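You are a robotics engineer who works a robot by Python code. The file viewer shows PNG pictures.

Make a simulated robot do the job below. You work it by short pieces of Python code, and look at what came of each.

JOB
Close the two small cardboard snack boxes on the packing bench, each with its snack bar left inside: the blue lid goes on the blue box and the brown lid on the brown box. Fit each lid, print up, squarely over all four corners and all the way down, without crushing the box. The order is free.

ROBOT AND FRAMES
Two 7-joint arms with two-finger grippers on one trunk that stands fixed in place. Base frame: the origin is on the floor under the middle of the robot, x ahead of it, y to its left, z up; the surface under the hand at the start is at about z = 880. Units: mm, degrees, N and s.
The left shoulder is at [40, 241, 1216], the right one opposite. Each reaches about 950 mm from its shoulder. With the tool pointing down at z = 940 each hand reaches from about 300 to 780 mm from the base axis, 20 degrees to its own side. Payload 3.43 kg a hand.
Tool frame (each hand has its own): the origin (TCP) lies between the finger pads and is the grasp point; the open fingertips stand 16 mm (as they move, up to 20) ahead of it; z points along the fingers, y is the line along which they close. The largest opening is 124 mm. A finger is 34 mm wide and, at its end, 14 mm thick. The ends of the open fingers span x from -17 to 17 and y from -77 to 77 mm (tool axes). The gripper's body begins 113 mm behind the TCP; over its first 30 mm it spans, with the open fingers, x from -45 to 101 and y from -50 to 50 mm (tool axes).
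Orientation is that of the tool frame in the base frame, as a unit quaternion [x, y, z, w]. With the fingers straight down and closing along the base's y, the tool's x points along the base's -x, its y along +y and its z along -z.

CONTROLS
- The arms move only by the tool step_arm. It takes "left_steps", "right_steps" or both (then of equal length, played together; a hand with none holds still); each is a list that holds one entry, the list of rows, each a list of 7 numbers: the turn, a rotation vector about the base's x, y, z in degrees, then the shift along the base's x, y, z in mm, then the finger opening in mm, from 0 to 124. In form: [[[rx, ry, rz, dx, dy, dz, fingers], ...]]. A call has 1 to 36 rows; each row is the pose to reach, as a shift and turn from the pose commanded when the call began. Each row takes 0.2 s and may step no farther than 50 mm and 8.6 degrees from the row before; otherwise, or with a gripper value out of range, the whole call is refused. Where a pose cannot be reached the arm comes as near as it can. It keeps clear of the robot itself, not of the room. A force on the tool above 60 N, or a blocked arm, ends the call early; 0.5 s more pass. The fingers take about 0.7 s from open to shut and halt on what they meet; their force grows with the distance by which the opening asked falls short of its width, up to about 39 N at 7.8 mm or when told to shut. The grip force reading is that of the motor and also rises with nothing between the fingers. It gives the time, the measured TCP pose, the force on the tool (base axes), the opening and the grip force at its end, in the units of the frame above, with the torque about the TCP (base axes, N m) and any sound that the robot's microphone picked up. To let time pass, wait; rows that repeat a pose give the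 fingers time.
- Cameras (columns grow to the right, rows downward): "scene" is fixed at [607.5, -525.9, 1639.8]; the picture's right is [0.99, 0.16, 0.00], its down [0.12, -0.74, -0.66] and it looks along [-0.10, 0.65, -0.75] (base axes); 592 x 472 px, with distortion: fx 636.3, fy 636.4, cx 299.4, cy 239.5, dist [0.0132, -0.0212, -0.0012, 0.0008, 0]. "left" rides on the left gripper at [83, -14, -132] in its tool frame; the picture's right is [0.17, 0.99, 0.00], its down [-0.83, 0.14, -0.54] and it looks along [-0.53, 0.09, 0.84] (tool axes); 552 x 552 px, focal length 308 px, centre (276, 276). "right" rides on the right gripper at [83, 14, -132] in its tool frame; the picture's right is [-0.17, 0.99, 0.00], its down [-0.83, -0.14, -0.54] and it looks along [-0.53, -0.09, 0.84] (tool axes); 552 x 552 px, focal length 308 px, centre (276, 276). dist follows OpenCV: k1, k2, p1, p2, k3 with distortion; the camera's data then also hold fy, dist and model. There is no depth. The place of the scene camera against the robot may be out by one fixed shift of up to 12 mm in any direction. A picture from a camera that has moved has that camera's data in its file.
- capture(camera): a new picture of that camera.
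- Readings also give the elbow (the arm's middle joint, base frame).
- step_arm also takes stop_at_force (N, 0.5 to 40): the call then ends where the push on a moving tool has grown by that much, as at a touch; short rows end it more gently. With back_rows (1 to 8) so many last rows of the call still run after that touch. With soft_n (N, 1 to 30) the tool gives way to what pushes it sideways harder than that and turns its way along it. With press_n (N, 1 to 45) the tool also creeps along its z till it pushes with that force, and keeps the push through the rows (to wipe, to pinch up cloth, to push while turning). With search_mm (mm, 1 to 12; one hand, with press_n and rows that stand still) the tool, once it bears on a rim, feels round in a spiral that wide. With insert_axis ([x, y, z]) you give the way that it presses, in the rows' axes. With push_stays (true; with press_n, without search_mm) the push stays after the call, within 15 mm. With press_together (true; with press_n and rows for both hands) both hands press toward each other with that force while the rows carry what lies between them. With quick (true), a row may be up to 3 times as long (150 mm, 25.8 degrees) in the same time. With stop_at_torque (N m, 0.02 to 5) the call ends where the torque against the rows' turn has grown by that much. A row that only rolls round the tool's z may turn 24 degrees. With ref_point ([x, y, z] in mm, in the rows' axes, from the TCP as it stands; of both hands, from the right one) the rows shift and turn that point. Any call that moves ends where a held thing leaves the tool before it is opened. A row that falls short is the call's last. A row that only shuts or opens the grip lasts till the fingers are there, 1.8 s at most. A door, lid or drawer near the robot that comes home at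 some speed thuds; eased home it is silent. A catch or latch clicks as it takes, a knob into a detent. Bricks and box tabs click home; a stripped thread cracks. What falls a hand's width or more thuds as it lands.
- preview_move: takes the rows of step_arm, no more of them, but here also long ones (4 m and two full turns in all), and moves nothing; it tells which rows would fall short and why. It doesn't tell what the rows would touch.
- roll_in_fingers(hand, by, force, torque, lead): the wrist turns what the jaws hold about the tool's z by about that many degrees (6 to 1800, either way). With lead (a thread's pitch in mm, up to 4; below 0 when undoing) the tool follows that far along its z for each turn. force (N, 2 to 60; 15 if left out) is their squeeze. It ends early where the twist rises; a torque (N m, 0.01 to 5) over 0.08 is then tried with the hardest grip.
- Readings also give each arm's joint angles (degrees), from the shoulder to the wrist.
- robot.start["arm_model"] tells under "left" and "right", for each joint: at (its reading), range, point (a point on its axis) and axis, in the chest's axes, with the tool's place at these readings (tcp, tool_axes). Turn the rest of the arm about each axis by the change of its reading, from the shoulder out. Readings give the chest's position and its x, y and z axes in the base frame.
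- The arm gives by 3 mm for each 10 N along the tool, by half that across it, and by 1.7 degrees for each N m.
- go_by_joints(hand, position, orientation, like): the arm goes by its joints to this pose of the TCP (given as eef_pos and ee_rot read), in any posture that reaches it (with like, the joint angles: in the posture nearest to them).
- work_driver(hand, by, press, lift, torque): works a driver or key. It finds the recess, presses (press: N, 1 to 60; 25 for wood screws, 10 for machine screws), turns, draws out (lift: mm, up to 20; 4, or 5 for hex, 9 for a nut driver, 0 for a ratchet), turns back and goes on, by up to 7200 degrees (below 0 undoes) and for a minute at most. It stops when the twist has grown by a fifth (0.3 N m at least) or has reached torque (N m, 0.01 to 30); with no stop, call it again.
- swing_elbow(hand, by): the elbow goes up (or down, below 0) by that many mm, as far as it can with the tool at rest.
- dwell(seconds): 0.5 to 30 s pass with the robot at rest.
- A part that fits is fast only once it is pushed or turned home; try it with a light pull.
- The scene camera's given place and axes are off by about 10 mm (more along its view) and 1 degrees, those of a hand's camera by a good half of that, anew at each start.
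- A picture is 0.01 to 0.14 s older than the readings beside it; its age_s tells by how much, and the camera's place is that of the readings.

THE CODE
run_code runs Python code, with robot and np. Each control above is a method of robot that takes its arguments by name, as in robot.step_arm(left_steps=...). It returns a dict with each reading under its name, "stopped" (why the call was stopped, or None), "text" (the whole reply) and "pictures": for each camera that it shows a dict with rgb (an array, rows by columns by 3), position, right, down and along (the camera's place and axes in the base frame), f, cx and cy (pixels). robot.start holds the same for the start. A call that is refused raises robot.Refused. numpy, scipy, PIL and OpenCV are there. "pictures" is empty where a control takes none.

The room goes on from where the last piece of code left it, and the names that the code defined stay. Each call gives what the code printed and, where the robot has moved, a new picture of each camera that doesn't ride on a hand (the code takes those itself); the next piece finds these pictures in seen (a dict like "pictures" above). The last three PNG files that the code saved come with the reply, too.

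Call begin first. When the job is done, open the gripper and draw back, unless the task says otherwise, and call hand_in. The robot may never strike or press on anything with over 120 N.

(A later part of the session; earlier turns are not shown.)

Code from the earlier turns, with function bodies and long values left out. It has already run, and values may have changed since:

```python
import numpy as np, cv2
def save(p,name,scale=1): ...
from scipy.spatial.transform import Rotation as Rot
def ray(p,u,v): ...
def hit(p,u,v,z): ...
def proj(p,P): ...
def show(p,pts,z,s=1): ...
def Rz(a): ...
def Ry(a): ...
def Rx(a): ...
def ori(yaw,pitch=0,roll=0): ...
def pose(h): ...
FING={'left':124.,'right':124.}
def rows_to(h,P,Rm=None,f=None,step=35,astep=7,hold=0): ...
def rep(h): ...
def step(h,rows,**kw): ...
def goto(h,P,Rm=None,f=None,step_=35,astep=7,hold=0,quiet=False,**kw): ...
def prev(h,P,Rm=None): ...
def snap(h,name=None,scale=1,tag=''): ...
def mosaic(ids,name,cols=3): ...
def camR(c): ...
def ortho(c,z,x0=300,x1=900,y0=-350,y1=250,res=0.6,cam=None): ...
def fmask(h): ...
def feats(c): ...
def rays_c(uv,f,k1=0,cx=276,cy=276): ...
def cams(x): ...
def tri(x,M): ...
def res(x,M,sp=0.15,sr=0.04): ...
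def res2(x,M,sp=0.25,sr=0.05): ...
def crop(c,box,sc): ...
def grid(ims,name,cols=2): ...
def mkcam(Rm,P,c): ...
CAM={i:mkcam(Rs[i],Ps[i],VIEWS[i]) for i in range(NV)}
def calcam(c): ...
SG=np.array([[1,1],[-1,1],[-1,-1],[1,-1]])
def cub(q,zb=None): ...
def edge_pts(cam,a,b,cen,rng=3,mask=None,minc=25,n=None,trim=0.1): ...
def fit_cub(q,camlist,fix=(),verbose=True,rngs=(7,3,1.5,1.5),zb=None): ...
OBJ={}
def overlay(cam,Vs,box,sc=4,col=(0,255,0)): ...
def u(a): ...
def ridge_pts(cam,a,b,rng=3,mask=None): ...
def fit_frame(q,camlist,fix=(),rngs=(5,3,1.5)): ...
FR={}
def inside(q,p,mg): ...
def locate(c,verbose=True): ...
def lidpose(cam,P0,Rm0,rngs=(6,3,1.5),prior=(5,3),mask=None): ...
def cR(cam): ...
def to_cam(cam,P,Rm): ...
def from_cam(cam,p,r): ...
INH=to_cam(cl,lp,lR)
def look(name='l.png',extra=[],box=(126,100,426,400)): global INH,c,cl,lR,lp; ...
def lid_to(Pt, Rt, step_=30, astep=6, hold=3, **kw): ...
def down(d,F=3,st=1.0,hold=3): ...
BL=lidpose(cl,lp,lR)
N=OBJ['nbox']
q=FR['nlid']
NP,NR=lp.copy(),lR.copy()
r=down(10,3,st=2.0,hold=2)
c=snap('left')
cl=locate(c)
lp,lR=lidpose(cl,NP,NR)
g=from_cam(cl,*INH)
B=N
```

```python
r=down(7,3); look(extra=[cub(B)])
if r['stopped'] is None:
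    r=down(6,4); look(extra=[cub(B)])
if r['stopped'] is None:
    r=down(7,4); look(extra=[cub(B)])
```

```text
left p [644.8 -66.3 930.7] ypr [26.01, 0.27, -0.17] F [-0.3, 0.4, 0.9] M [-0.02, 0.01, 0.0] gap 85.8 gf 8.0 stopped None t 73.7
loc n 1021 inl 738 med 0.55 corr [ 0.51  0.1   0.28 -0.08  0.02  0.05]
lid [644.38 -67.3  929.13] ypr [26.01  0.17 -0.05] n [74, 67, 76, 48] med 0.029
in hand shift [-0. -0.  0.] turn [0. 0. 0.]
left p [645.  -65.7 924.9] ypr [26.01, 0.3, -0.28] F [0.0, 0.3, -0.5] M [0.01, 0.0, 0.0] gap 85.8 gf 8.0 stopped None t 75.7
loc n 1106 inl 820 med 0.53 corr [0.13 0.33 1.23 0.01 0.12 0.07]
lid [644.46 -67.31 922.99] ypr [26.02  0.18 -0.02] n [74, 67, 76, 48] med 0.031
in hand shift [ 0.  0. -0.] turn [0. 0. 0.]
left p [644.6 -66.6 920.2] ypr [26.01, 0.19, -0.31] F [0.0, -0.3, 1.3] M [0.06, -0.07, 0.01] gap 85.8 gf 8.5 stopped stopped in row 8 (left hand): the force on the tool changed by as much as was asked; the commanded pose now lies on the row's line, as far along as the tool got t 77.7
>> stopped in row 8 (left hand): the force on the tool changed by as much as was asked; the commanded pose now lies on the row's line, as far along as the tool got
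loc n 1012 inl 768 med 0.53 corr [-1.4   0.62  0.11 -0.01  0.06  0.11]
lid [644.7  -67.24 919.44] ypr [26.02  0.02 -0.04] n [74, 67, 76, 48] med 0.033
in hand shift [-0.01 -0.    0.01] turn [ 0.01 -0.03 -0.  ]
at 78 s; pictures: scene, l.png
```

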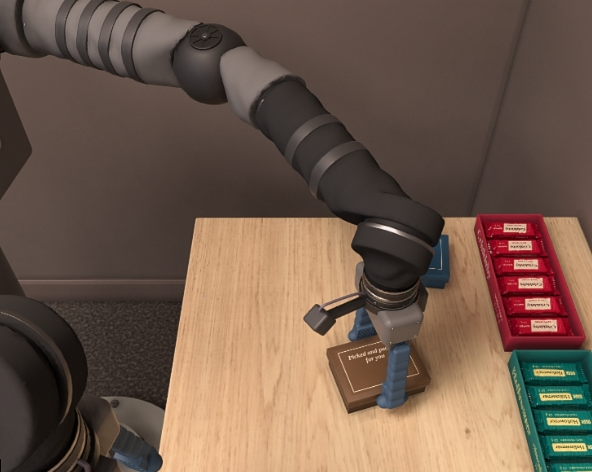

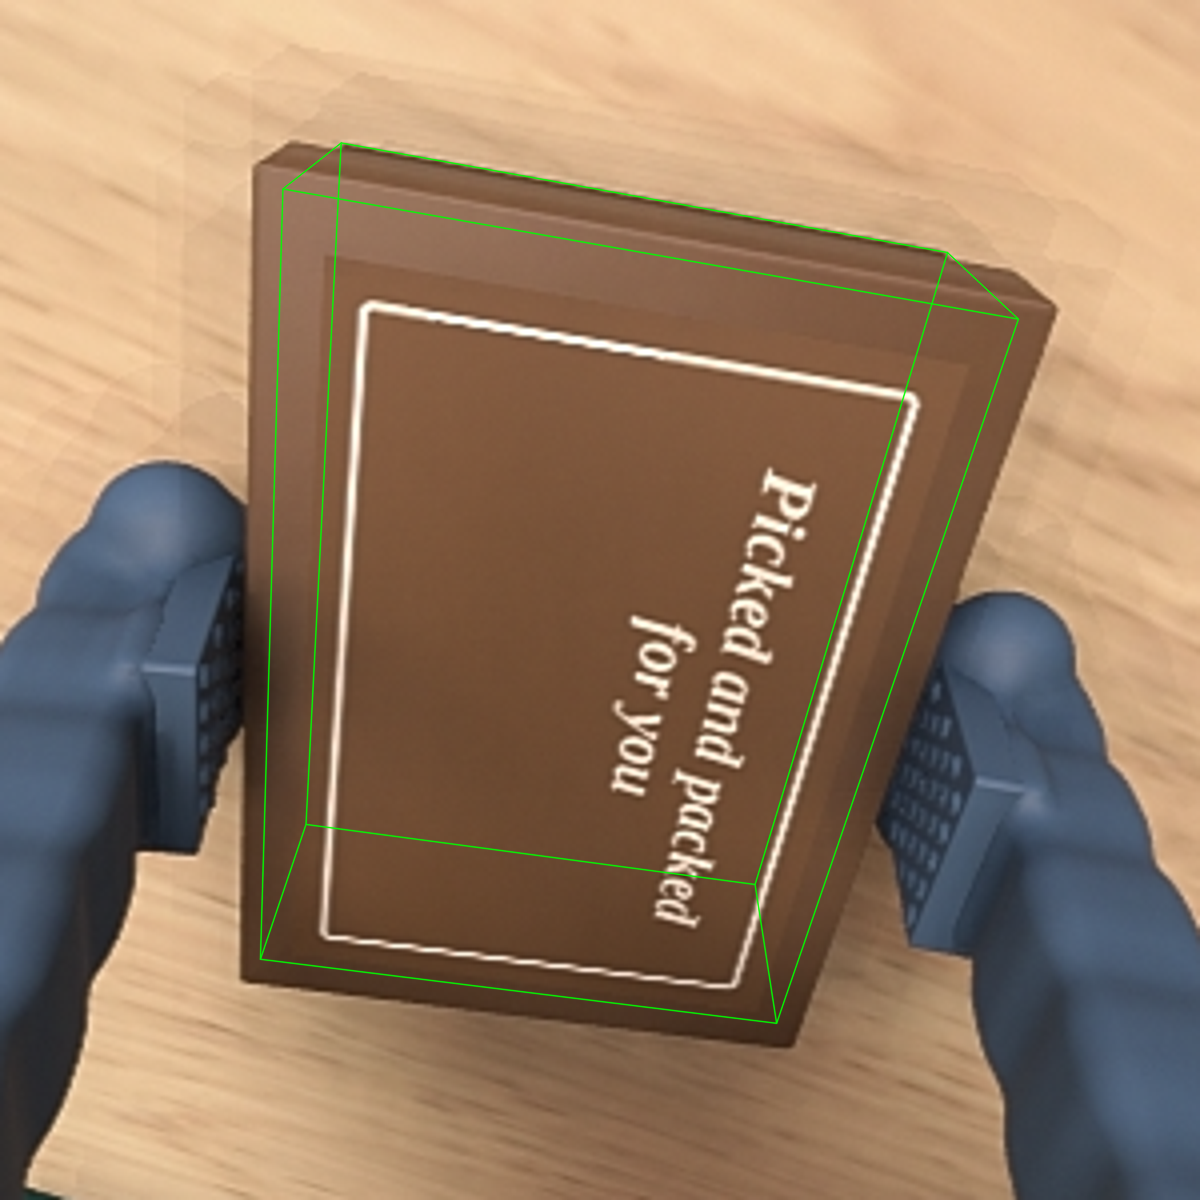

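```python
r=step('left',[[0,0,0,0,0,0,FING['left']]]*10,press_n=8); rep('left'); print([l for l in r['text'].split('\n') if not l.startswith(('left_','right_','chest'))])
look(None)
step('left',[[0,0,0,0,0,2.0,FING['left']]]*2); rep('left')
step('left',[[0,0,0,0,0,0,104]]*5); rep('left')
look(None)
step('left',[[0,0,0,-0.0,0,10*k,104] for k in range(1,7)]+[[0,0,0,0,0,60,104]]*3); rep('left')
c=snap('left','l.png',2); cl=locate(c); NL=lidpose(cl,lp,lR)
```

```text
left p [645.  -66.8 919.7] ypr [26.01, 0.19, -0.31] F [-0.4, 0.7, 7.9] M [0.03, 0.0, 0.0] gap 85.8 gf 8.0 stopped None t 79.9
['clock: 79.9', "left joints allow a turn about the tool's z of: [30.0, -320.0]"]
loc n 853 inl 619 med 0.59 corr [-1.22  0.01  0.02  0.14  0.2   0.04]
lid [645.1  -67.45 918.91] ypr [26.06  0.01 -0.01] n [74, 67, 76, 48] med 0.026
in hand shift [-0.01  0.01  0.01] turn [ 0.02 -0.05  0.  ]
left p [645.1 -66.8 919.9] ypr [26.01, 0.16, -0.2] F [-0.3, 1.3, 5.0] M [0.05, 0.0, 0.01] gap 85.8 gf 8.1 stopped None t 80.4
left p [645.1 -66.8 920.2] ypr [26.01, 0.19, -0.31] F [0.3, 0.8, -0.4] M [0.01, 0.03, 0.0] gap 103.5 gf 0.1 stopped None t 82.4
loc n 797 inl 598 med 0.53 corr [-1.16 -0.14 -0.19  0.07  0.13  0.11]
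lid [645.22 -67.57 919.58] ypr [26.05  0.02 -0.  ] n [74, 67, 76, 48] med 0.029
in hand shift [-0.01 -0.07  0.19] turn [ 0.   -0.01 -0.01]
left p [645.9 -67.1 979.3] ypr [26.01, 0.19, -0.31] F [0.0, 0.2, -0.3] M [-0.03, 0.0, 0.0] gap 103.5 gf 0.0 stopped None t 84.3
loc n 1646 inl 1301 med 0.48 corr [-0.59  1.09 -0.47  0.04  0.06 -0.01]
lid [645.16 -67.46 919.65] ypr [26.01 -0.01 -0.09] n [60, 48, 61, 37] med 0.048
at 84 s; pictures: scene, l.png
```

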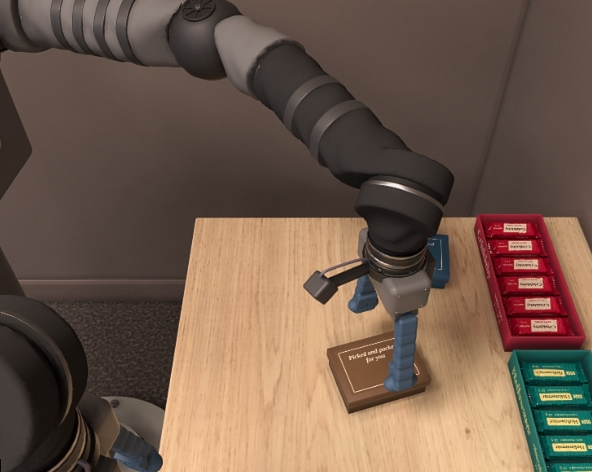

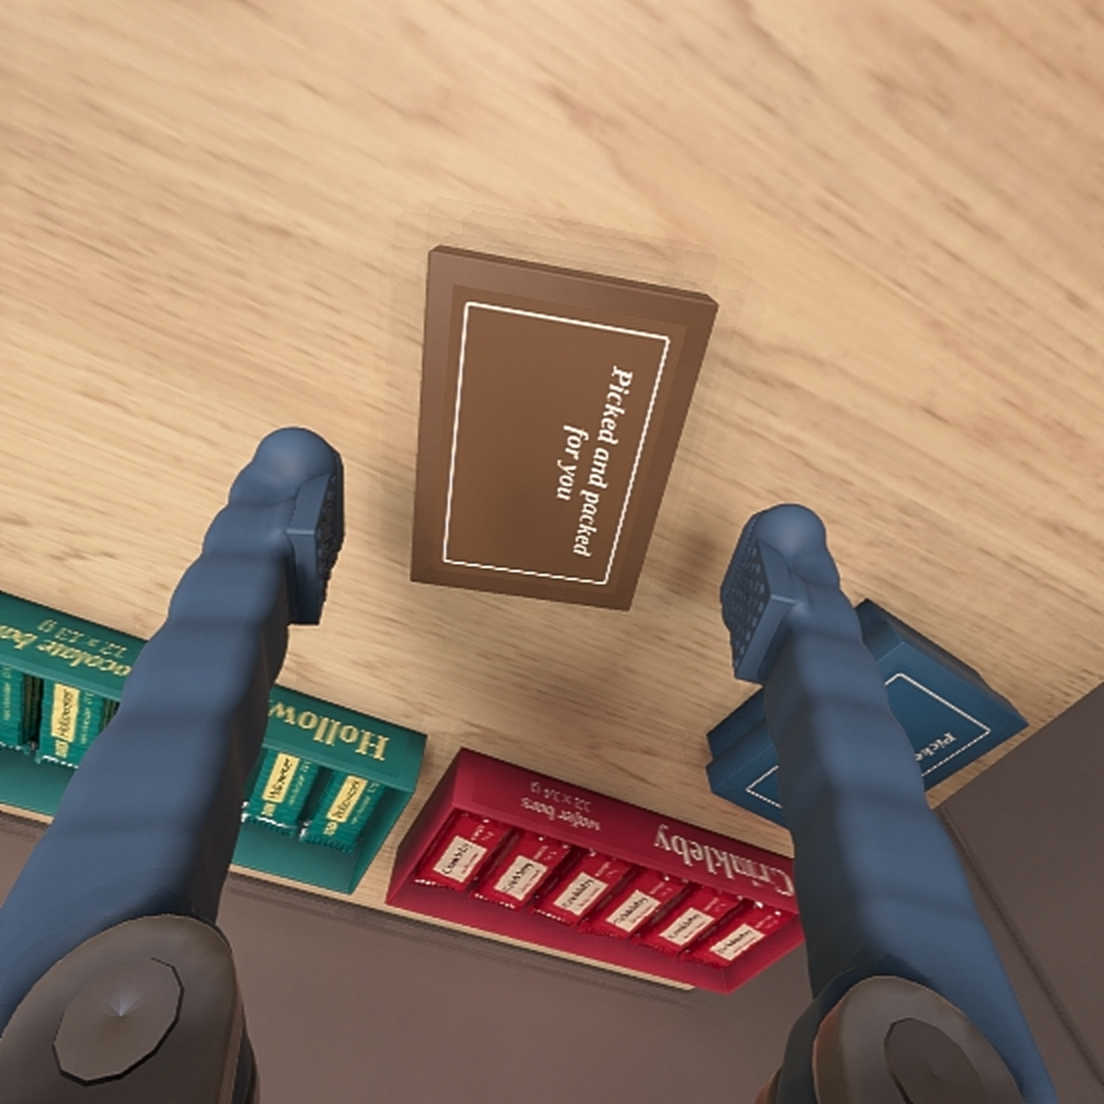

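```python
goto('left',[560,-10,1020],ori(20),f=124,hold=0)
prev('left',[470,0,950],ori(10,-10))
goto('left',[470,0,960],ori(10,-10),hold=3,step_=25)
c=snap('left'); cl=locate(c); save(c,'l.png',2)
a=lidpose(cl,*BL); b=lidpose(cl,*NL)
def lidV(P,Rm): return np.r_[np.c_[SG*[57.7,42.7],np.zeros(4)-.4],np.c_[SG*[57.7,42.7],np.zeros(4)-16.4]]@Rm.T+P
ims=[]
for V,o in((lidV(*BL),'bbox'),(lidV(*NL),'nbox')):
    m=proj(cl,cub(OBJ[o])).mean(0).astype(int); bx=(m[0]-75,m[1]-60,m[0]+75,m[1]+60)
    ims+= [crop(cl,bx,5),overlay(cl,[V,cub(OBJ[o])],bx,5)]
grid(ims,'z.png')
# rim crest: mid-wall rectangle drawn at candidate heights on the earlier low view
cam=CAM[5]; m=proj(cam,cub(OBJ['nbox'])).mean(0).astype(int); bx=(m[0]-75,m[1]-60,m[0]+75,m[1]+60)
ims=[]
for zt in(916.4,917.4):
    qq=OBJ['nbox'].copy(); qq[3]=108;qq[4]=78;qq[5]=zt; ims.append(overlay(cam,[cub(qq)[:4]],bx,6))
grid(ims,'z2.png')
```

```text
left p [ 559.5   -8.5 1019.8] ypr [20.15, -0.3, -0.29] F [-0.7, 0.2, 0.1] M [-0.01, 0.01, 0.0] gap 123.6 gf 0.0 stopped None t 85.6
every row is in reach
left p [469.7   0.4 960.6] ypr [9.87, -9.7, 0.31] F [0.6, 0.4, 1.0] M [0.02, -0.01, -0.03] gap 123.6 gf 0.2 stopped None t 87.3
loc n 2049 inl 1585 med 0.48 corr [-0.23 -0.02  0.77  0.14 -0.08  0.03]
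lid [681.86 139.13 919.75] ypr [ 1.37 -0.14 -0.06] n [21, 22, 20, 18] med 0.059
lid [646.39 -67.56 918.94] ypr [26.14 -0.15 -0.25] n [29, 14, 10, 19] med 0.039
at 87 s; pictures: scene, l.png, z.png, z2.png
```

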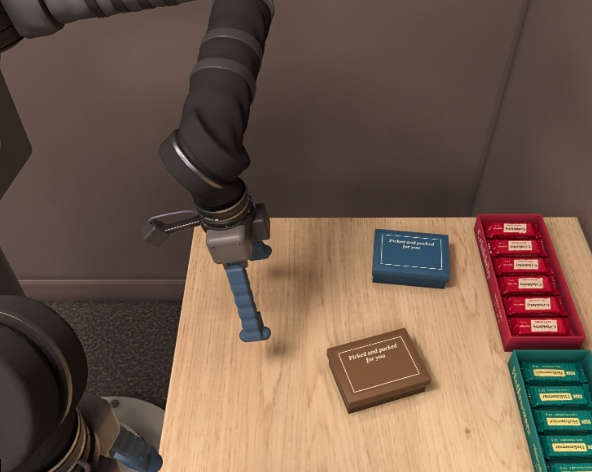

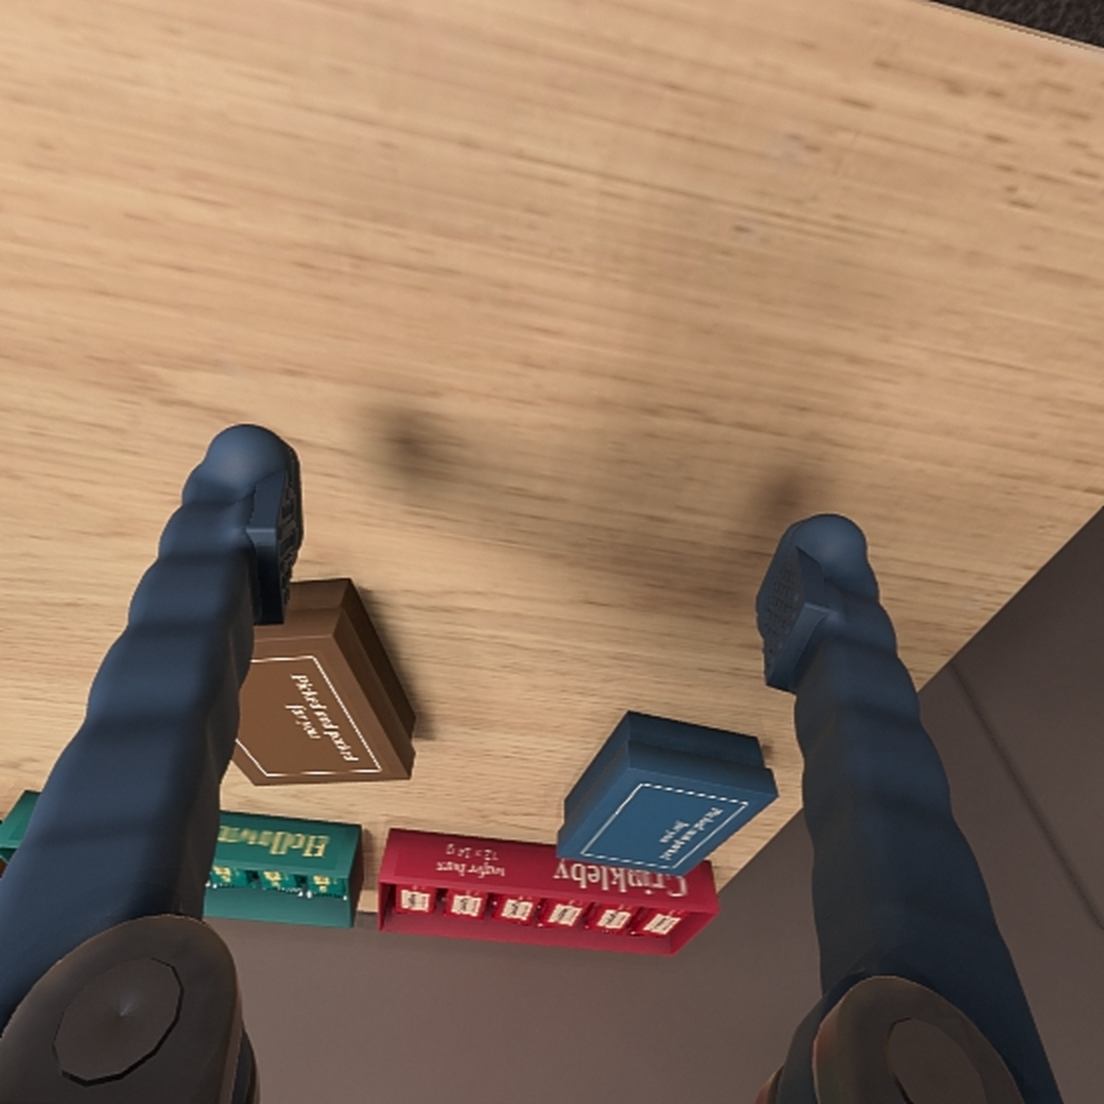

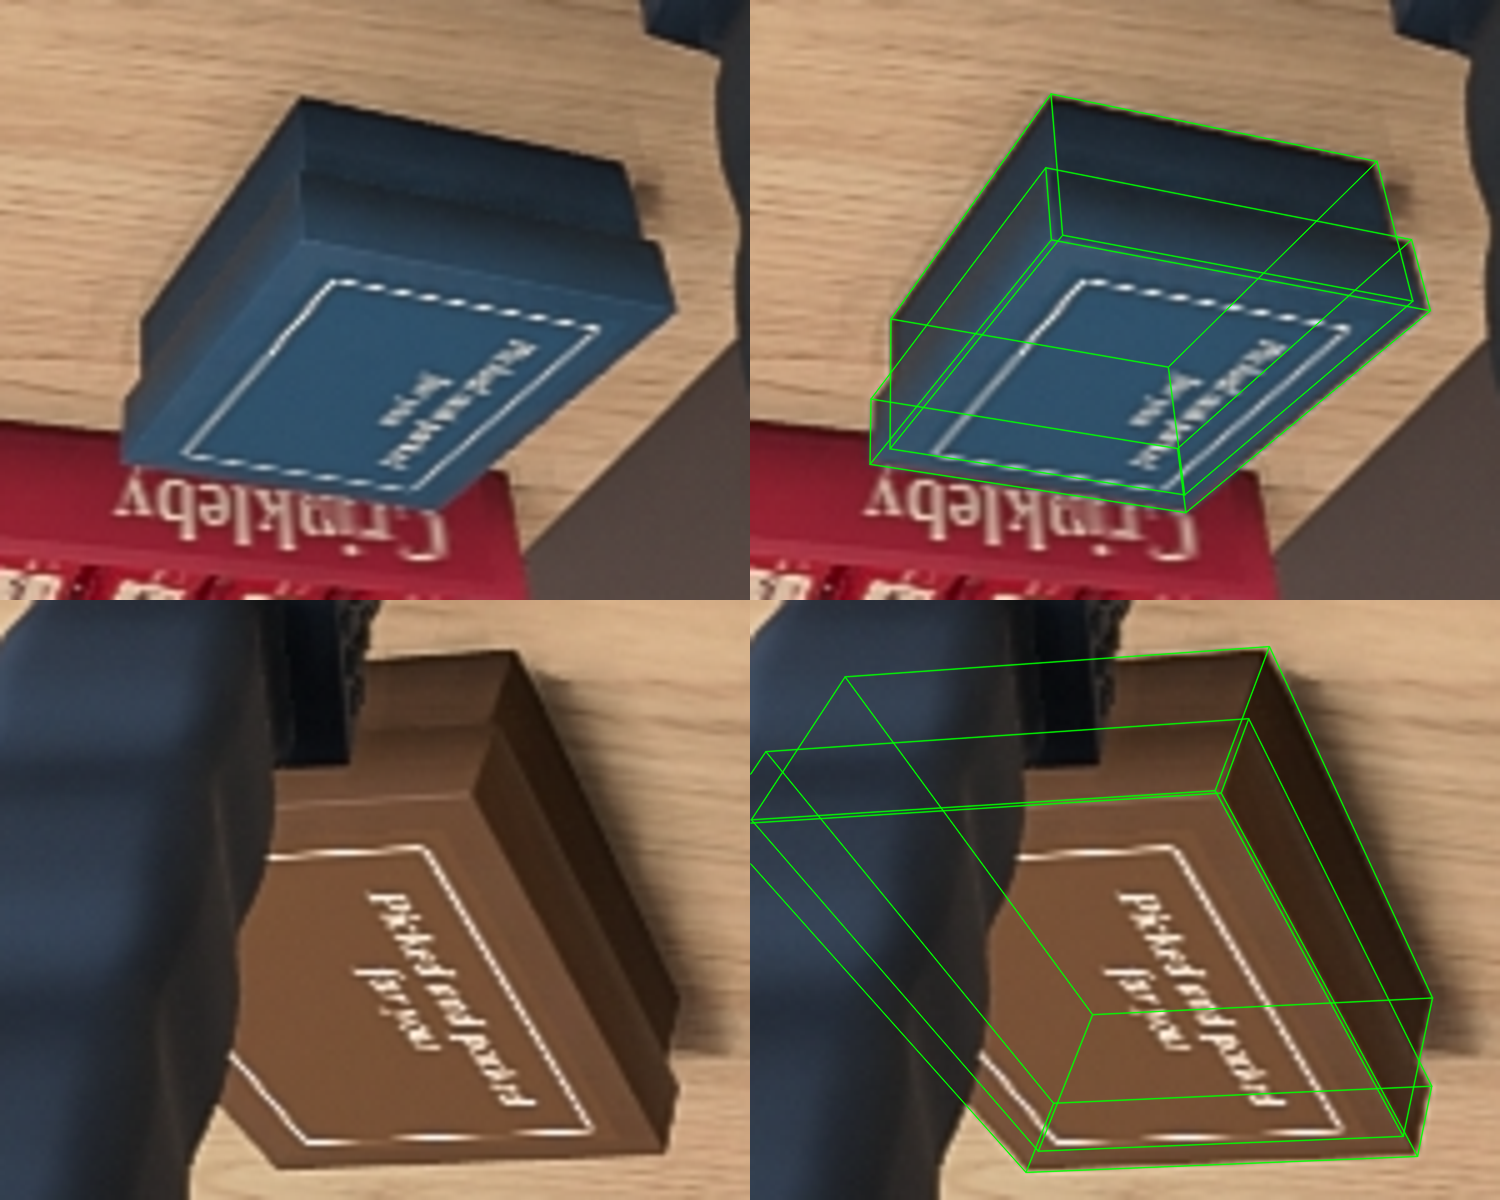

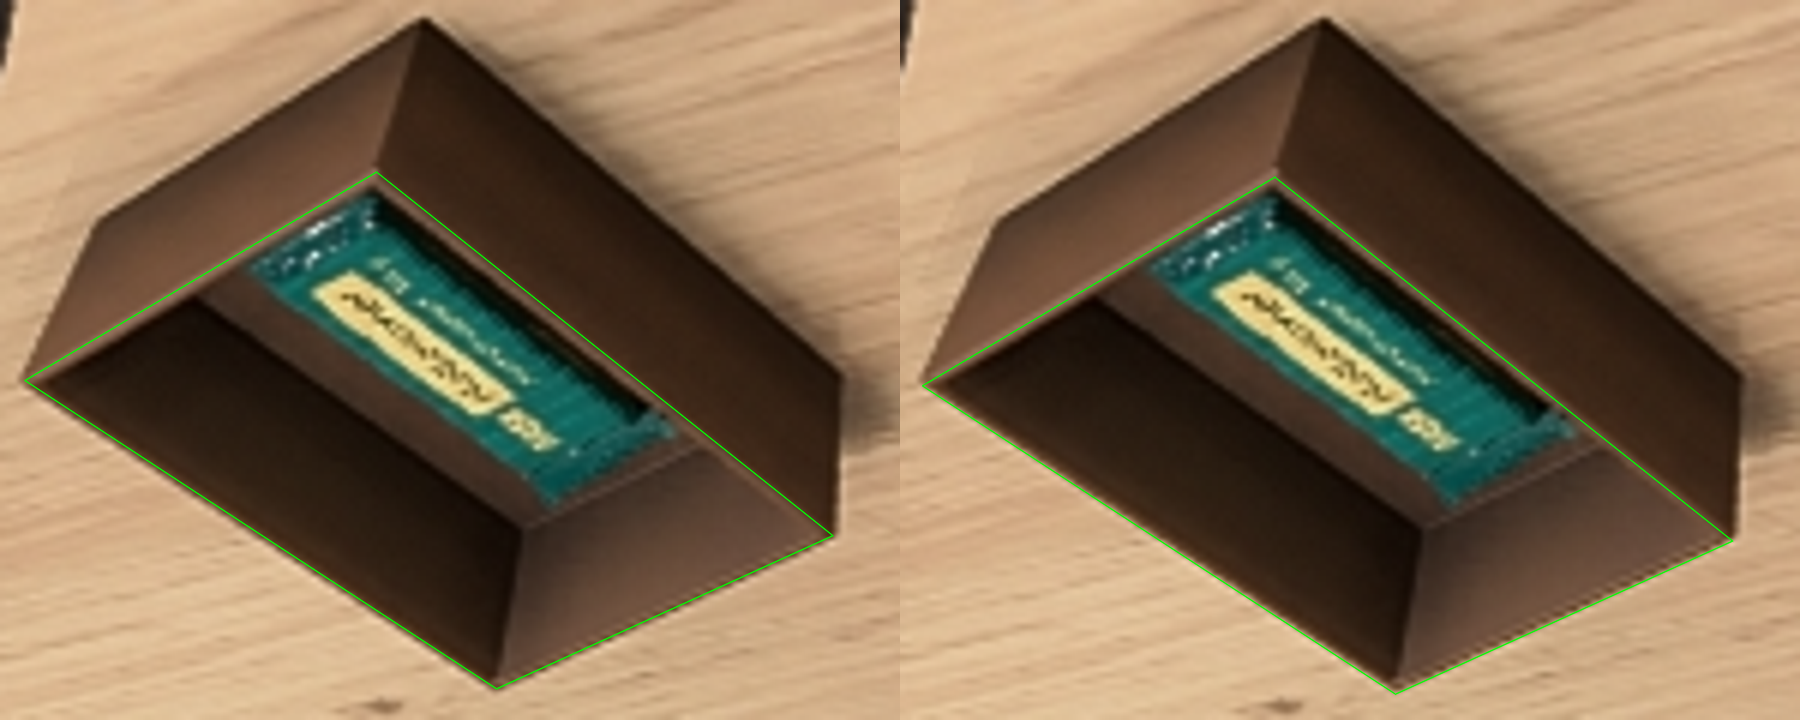

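```python
goto('left',[370,140,1140],ori(0),f=124,hold=2)
s=snap('scene'); crop(s,(300,200,500,430),5).save('s.png')
```

```text
left p [ 370.   139.4 1139.2] ypr [0.11, -0.23, -0.0] F [0.6, 0.1, 0.3] M [0.0, 0.01, 0.04] gap 123.6 gf 0.1 stopped None t 89.4
at 89 s; pictures: scene, s.png
```

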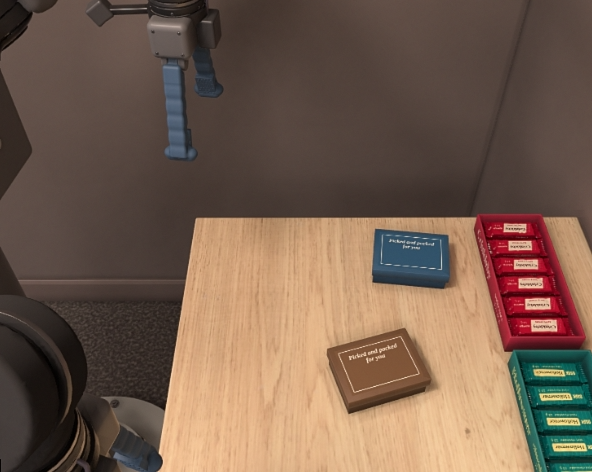

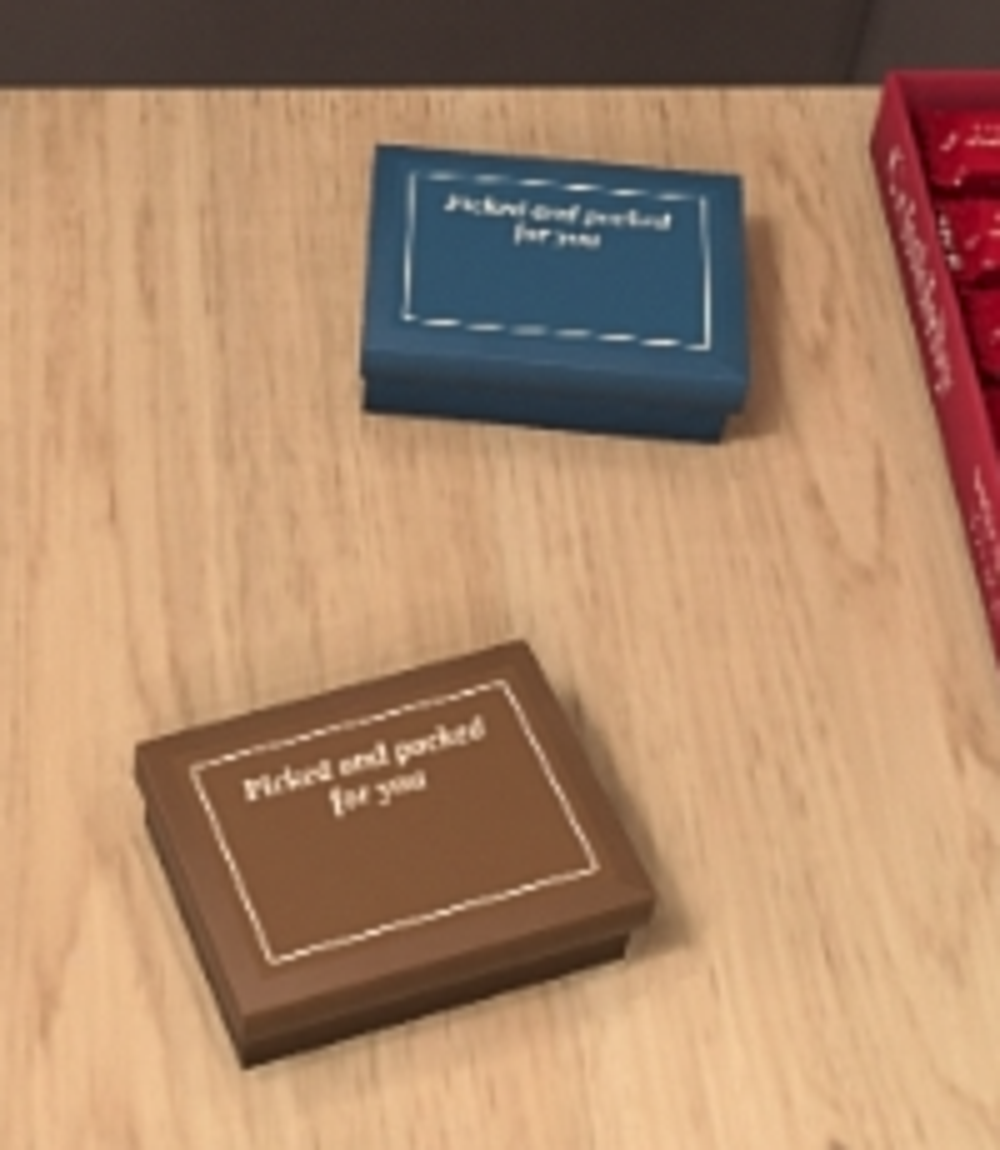

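Request:
hand_in()

```text
Handed in.
```

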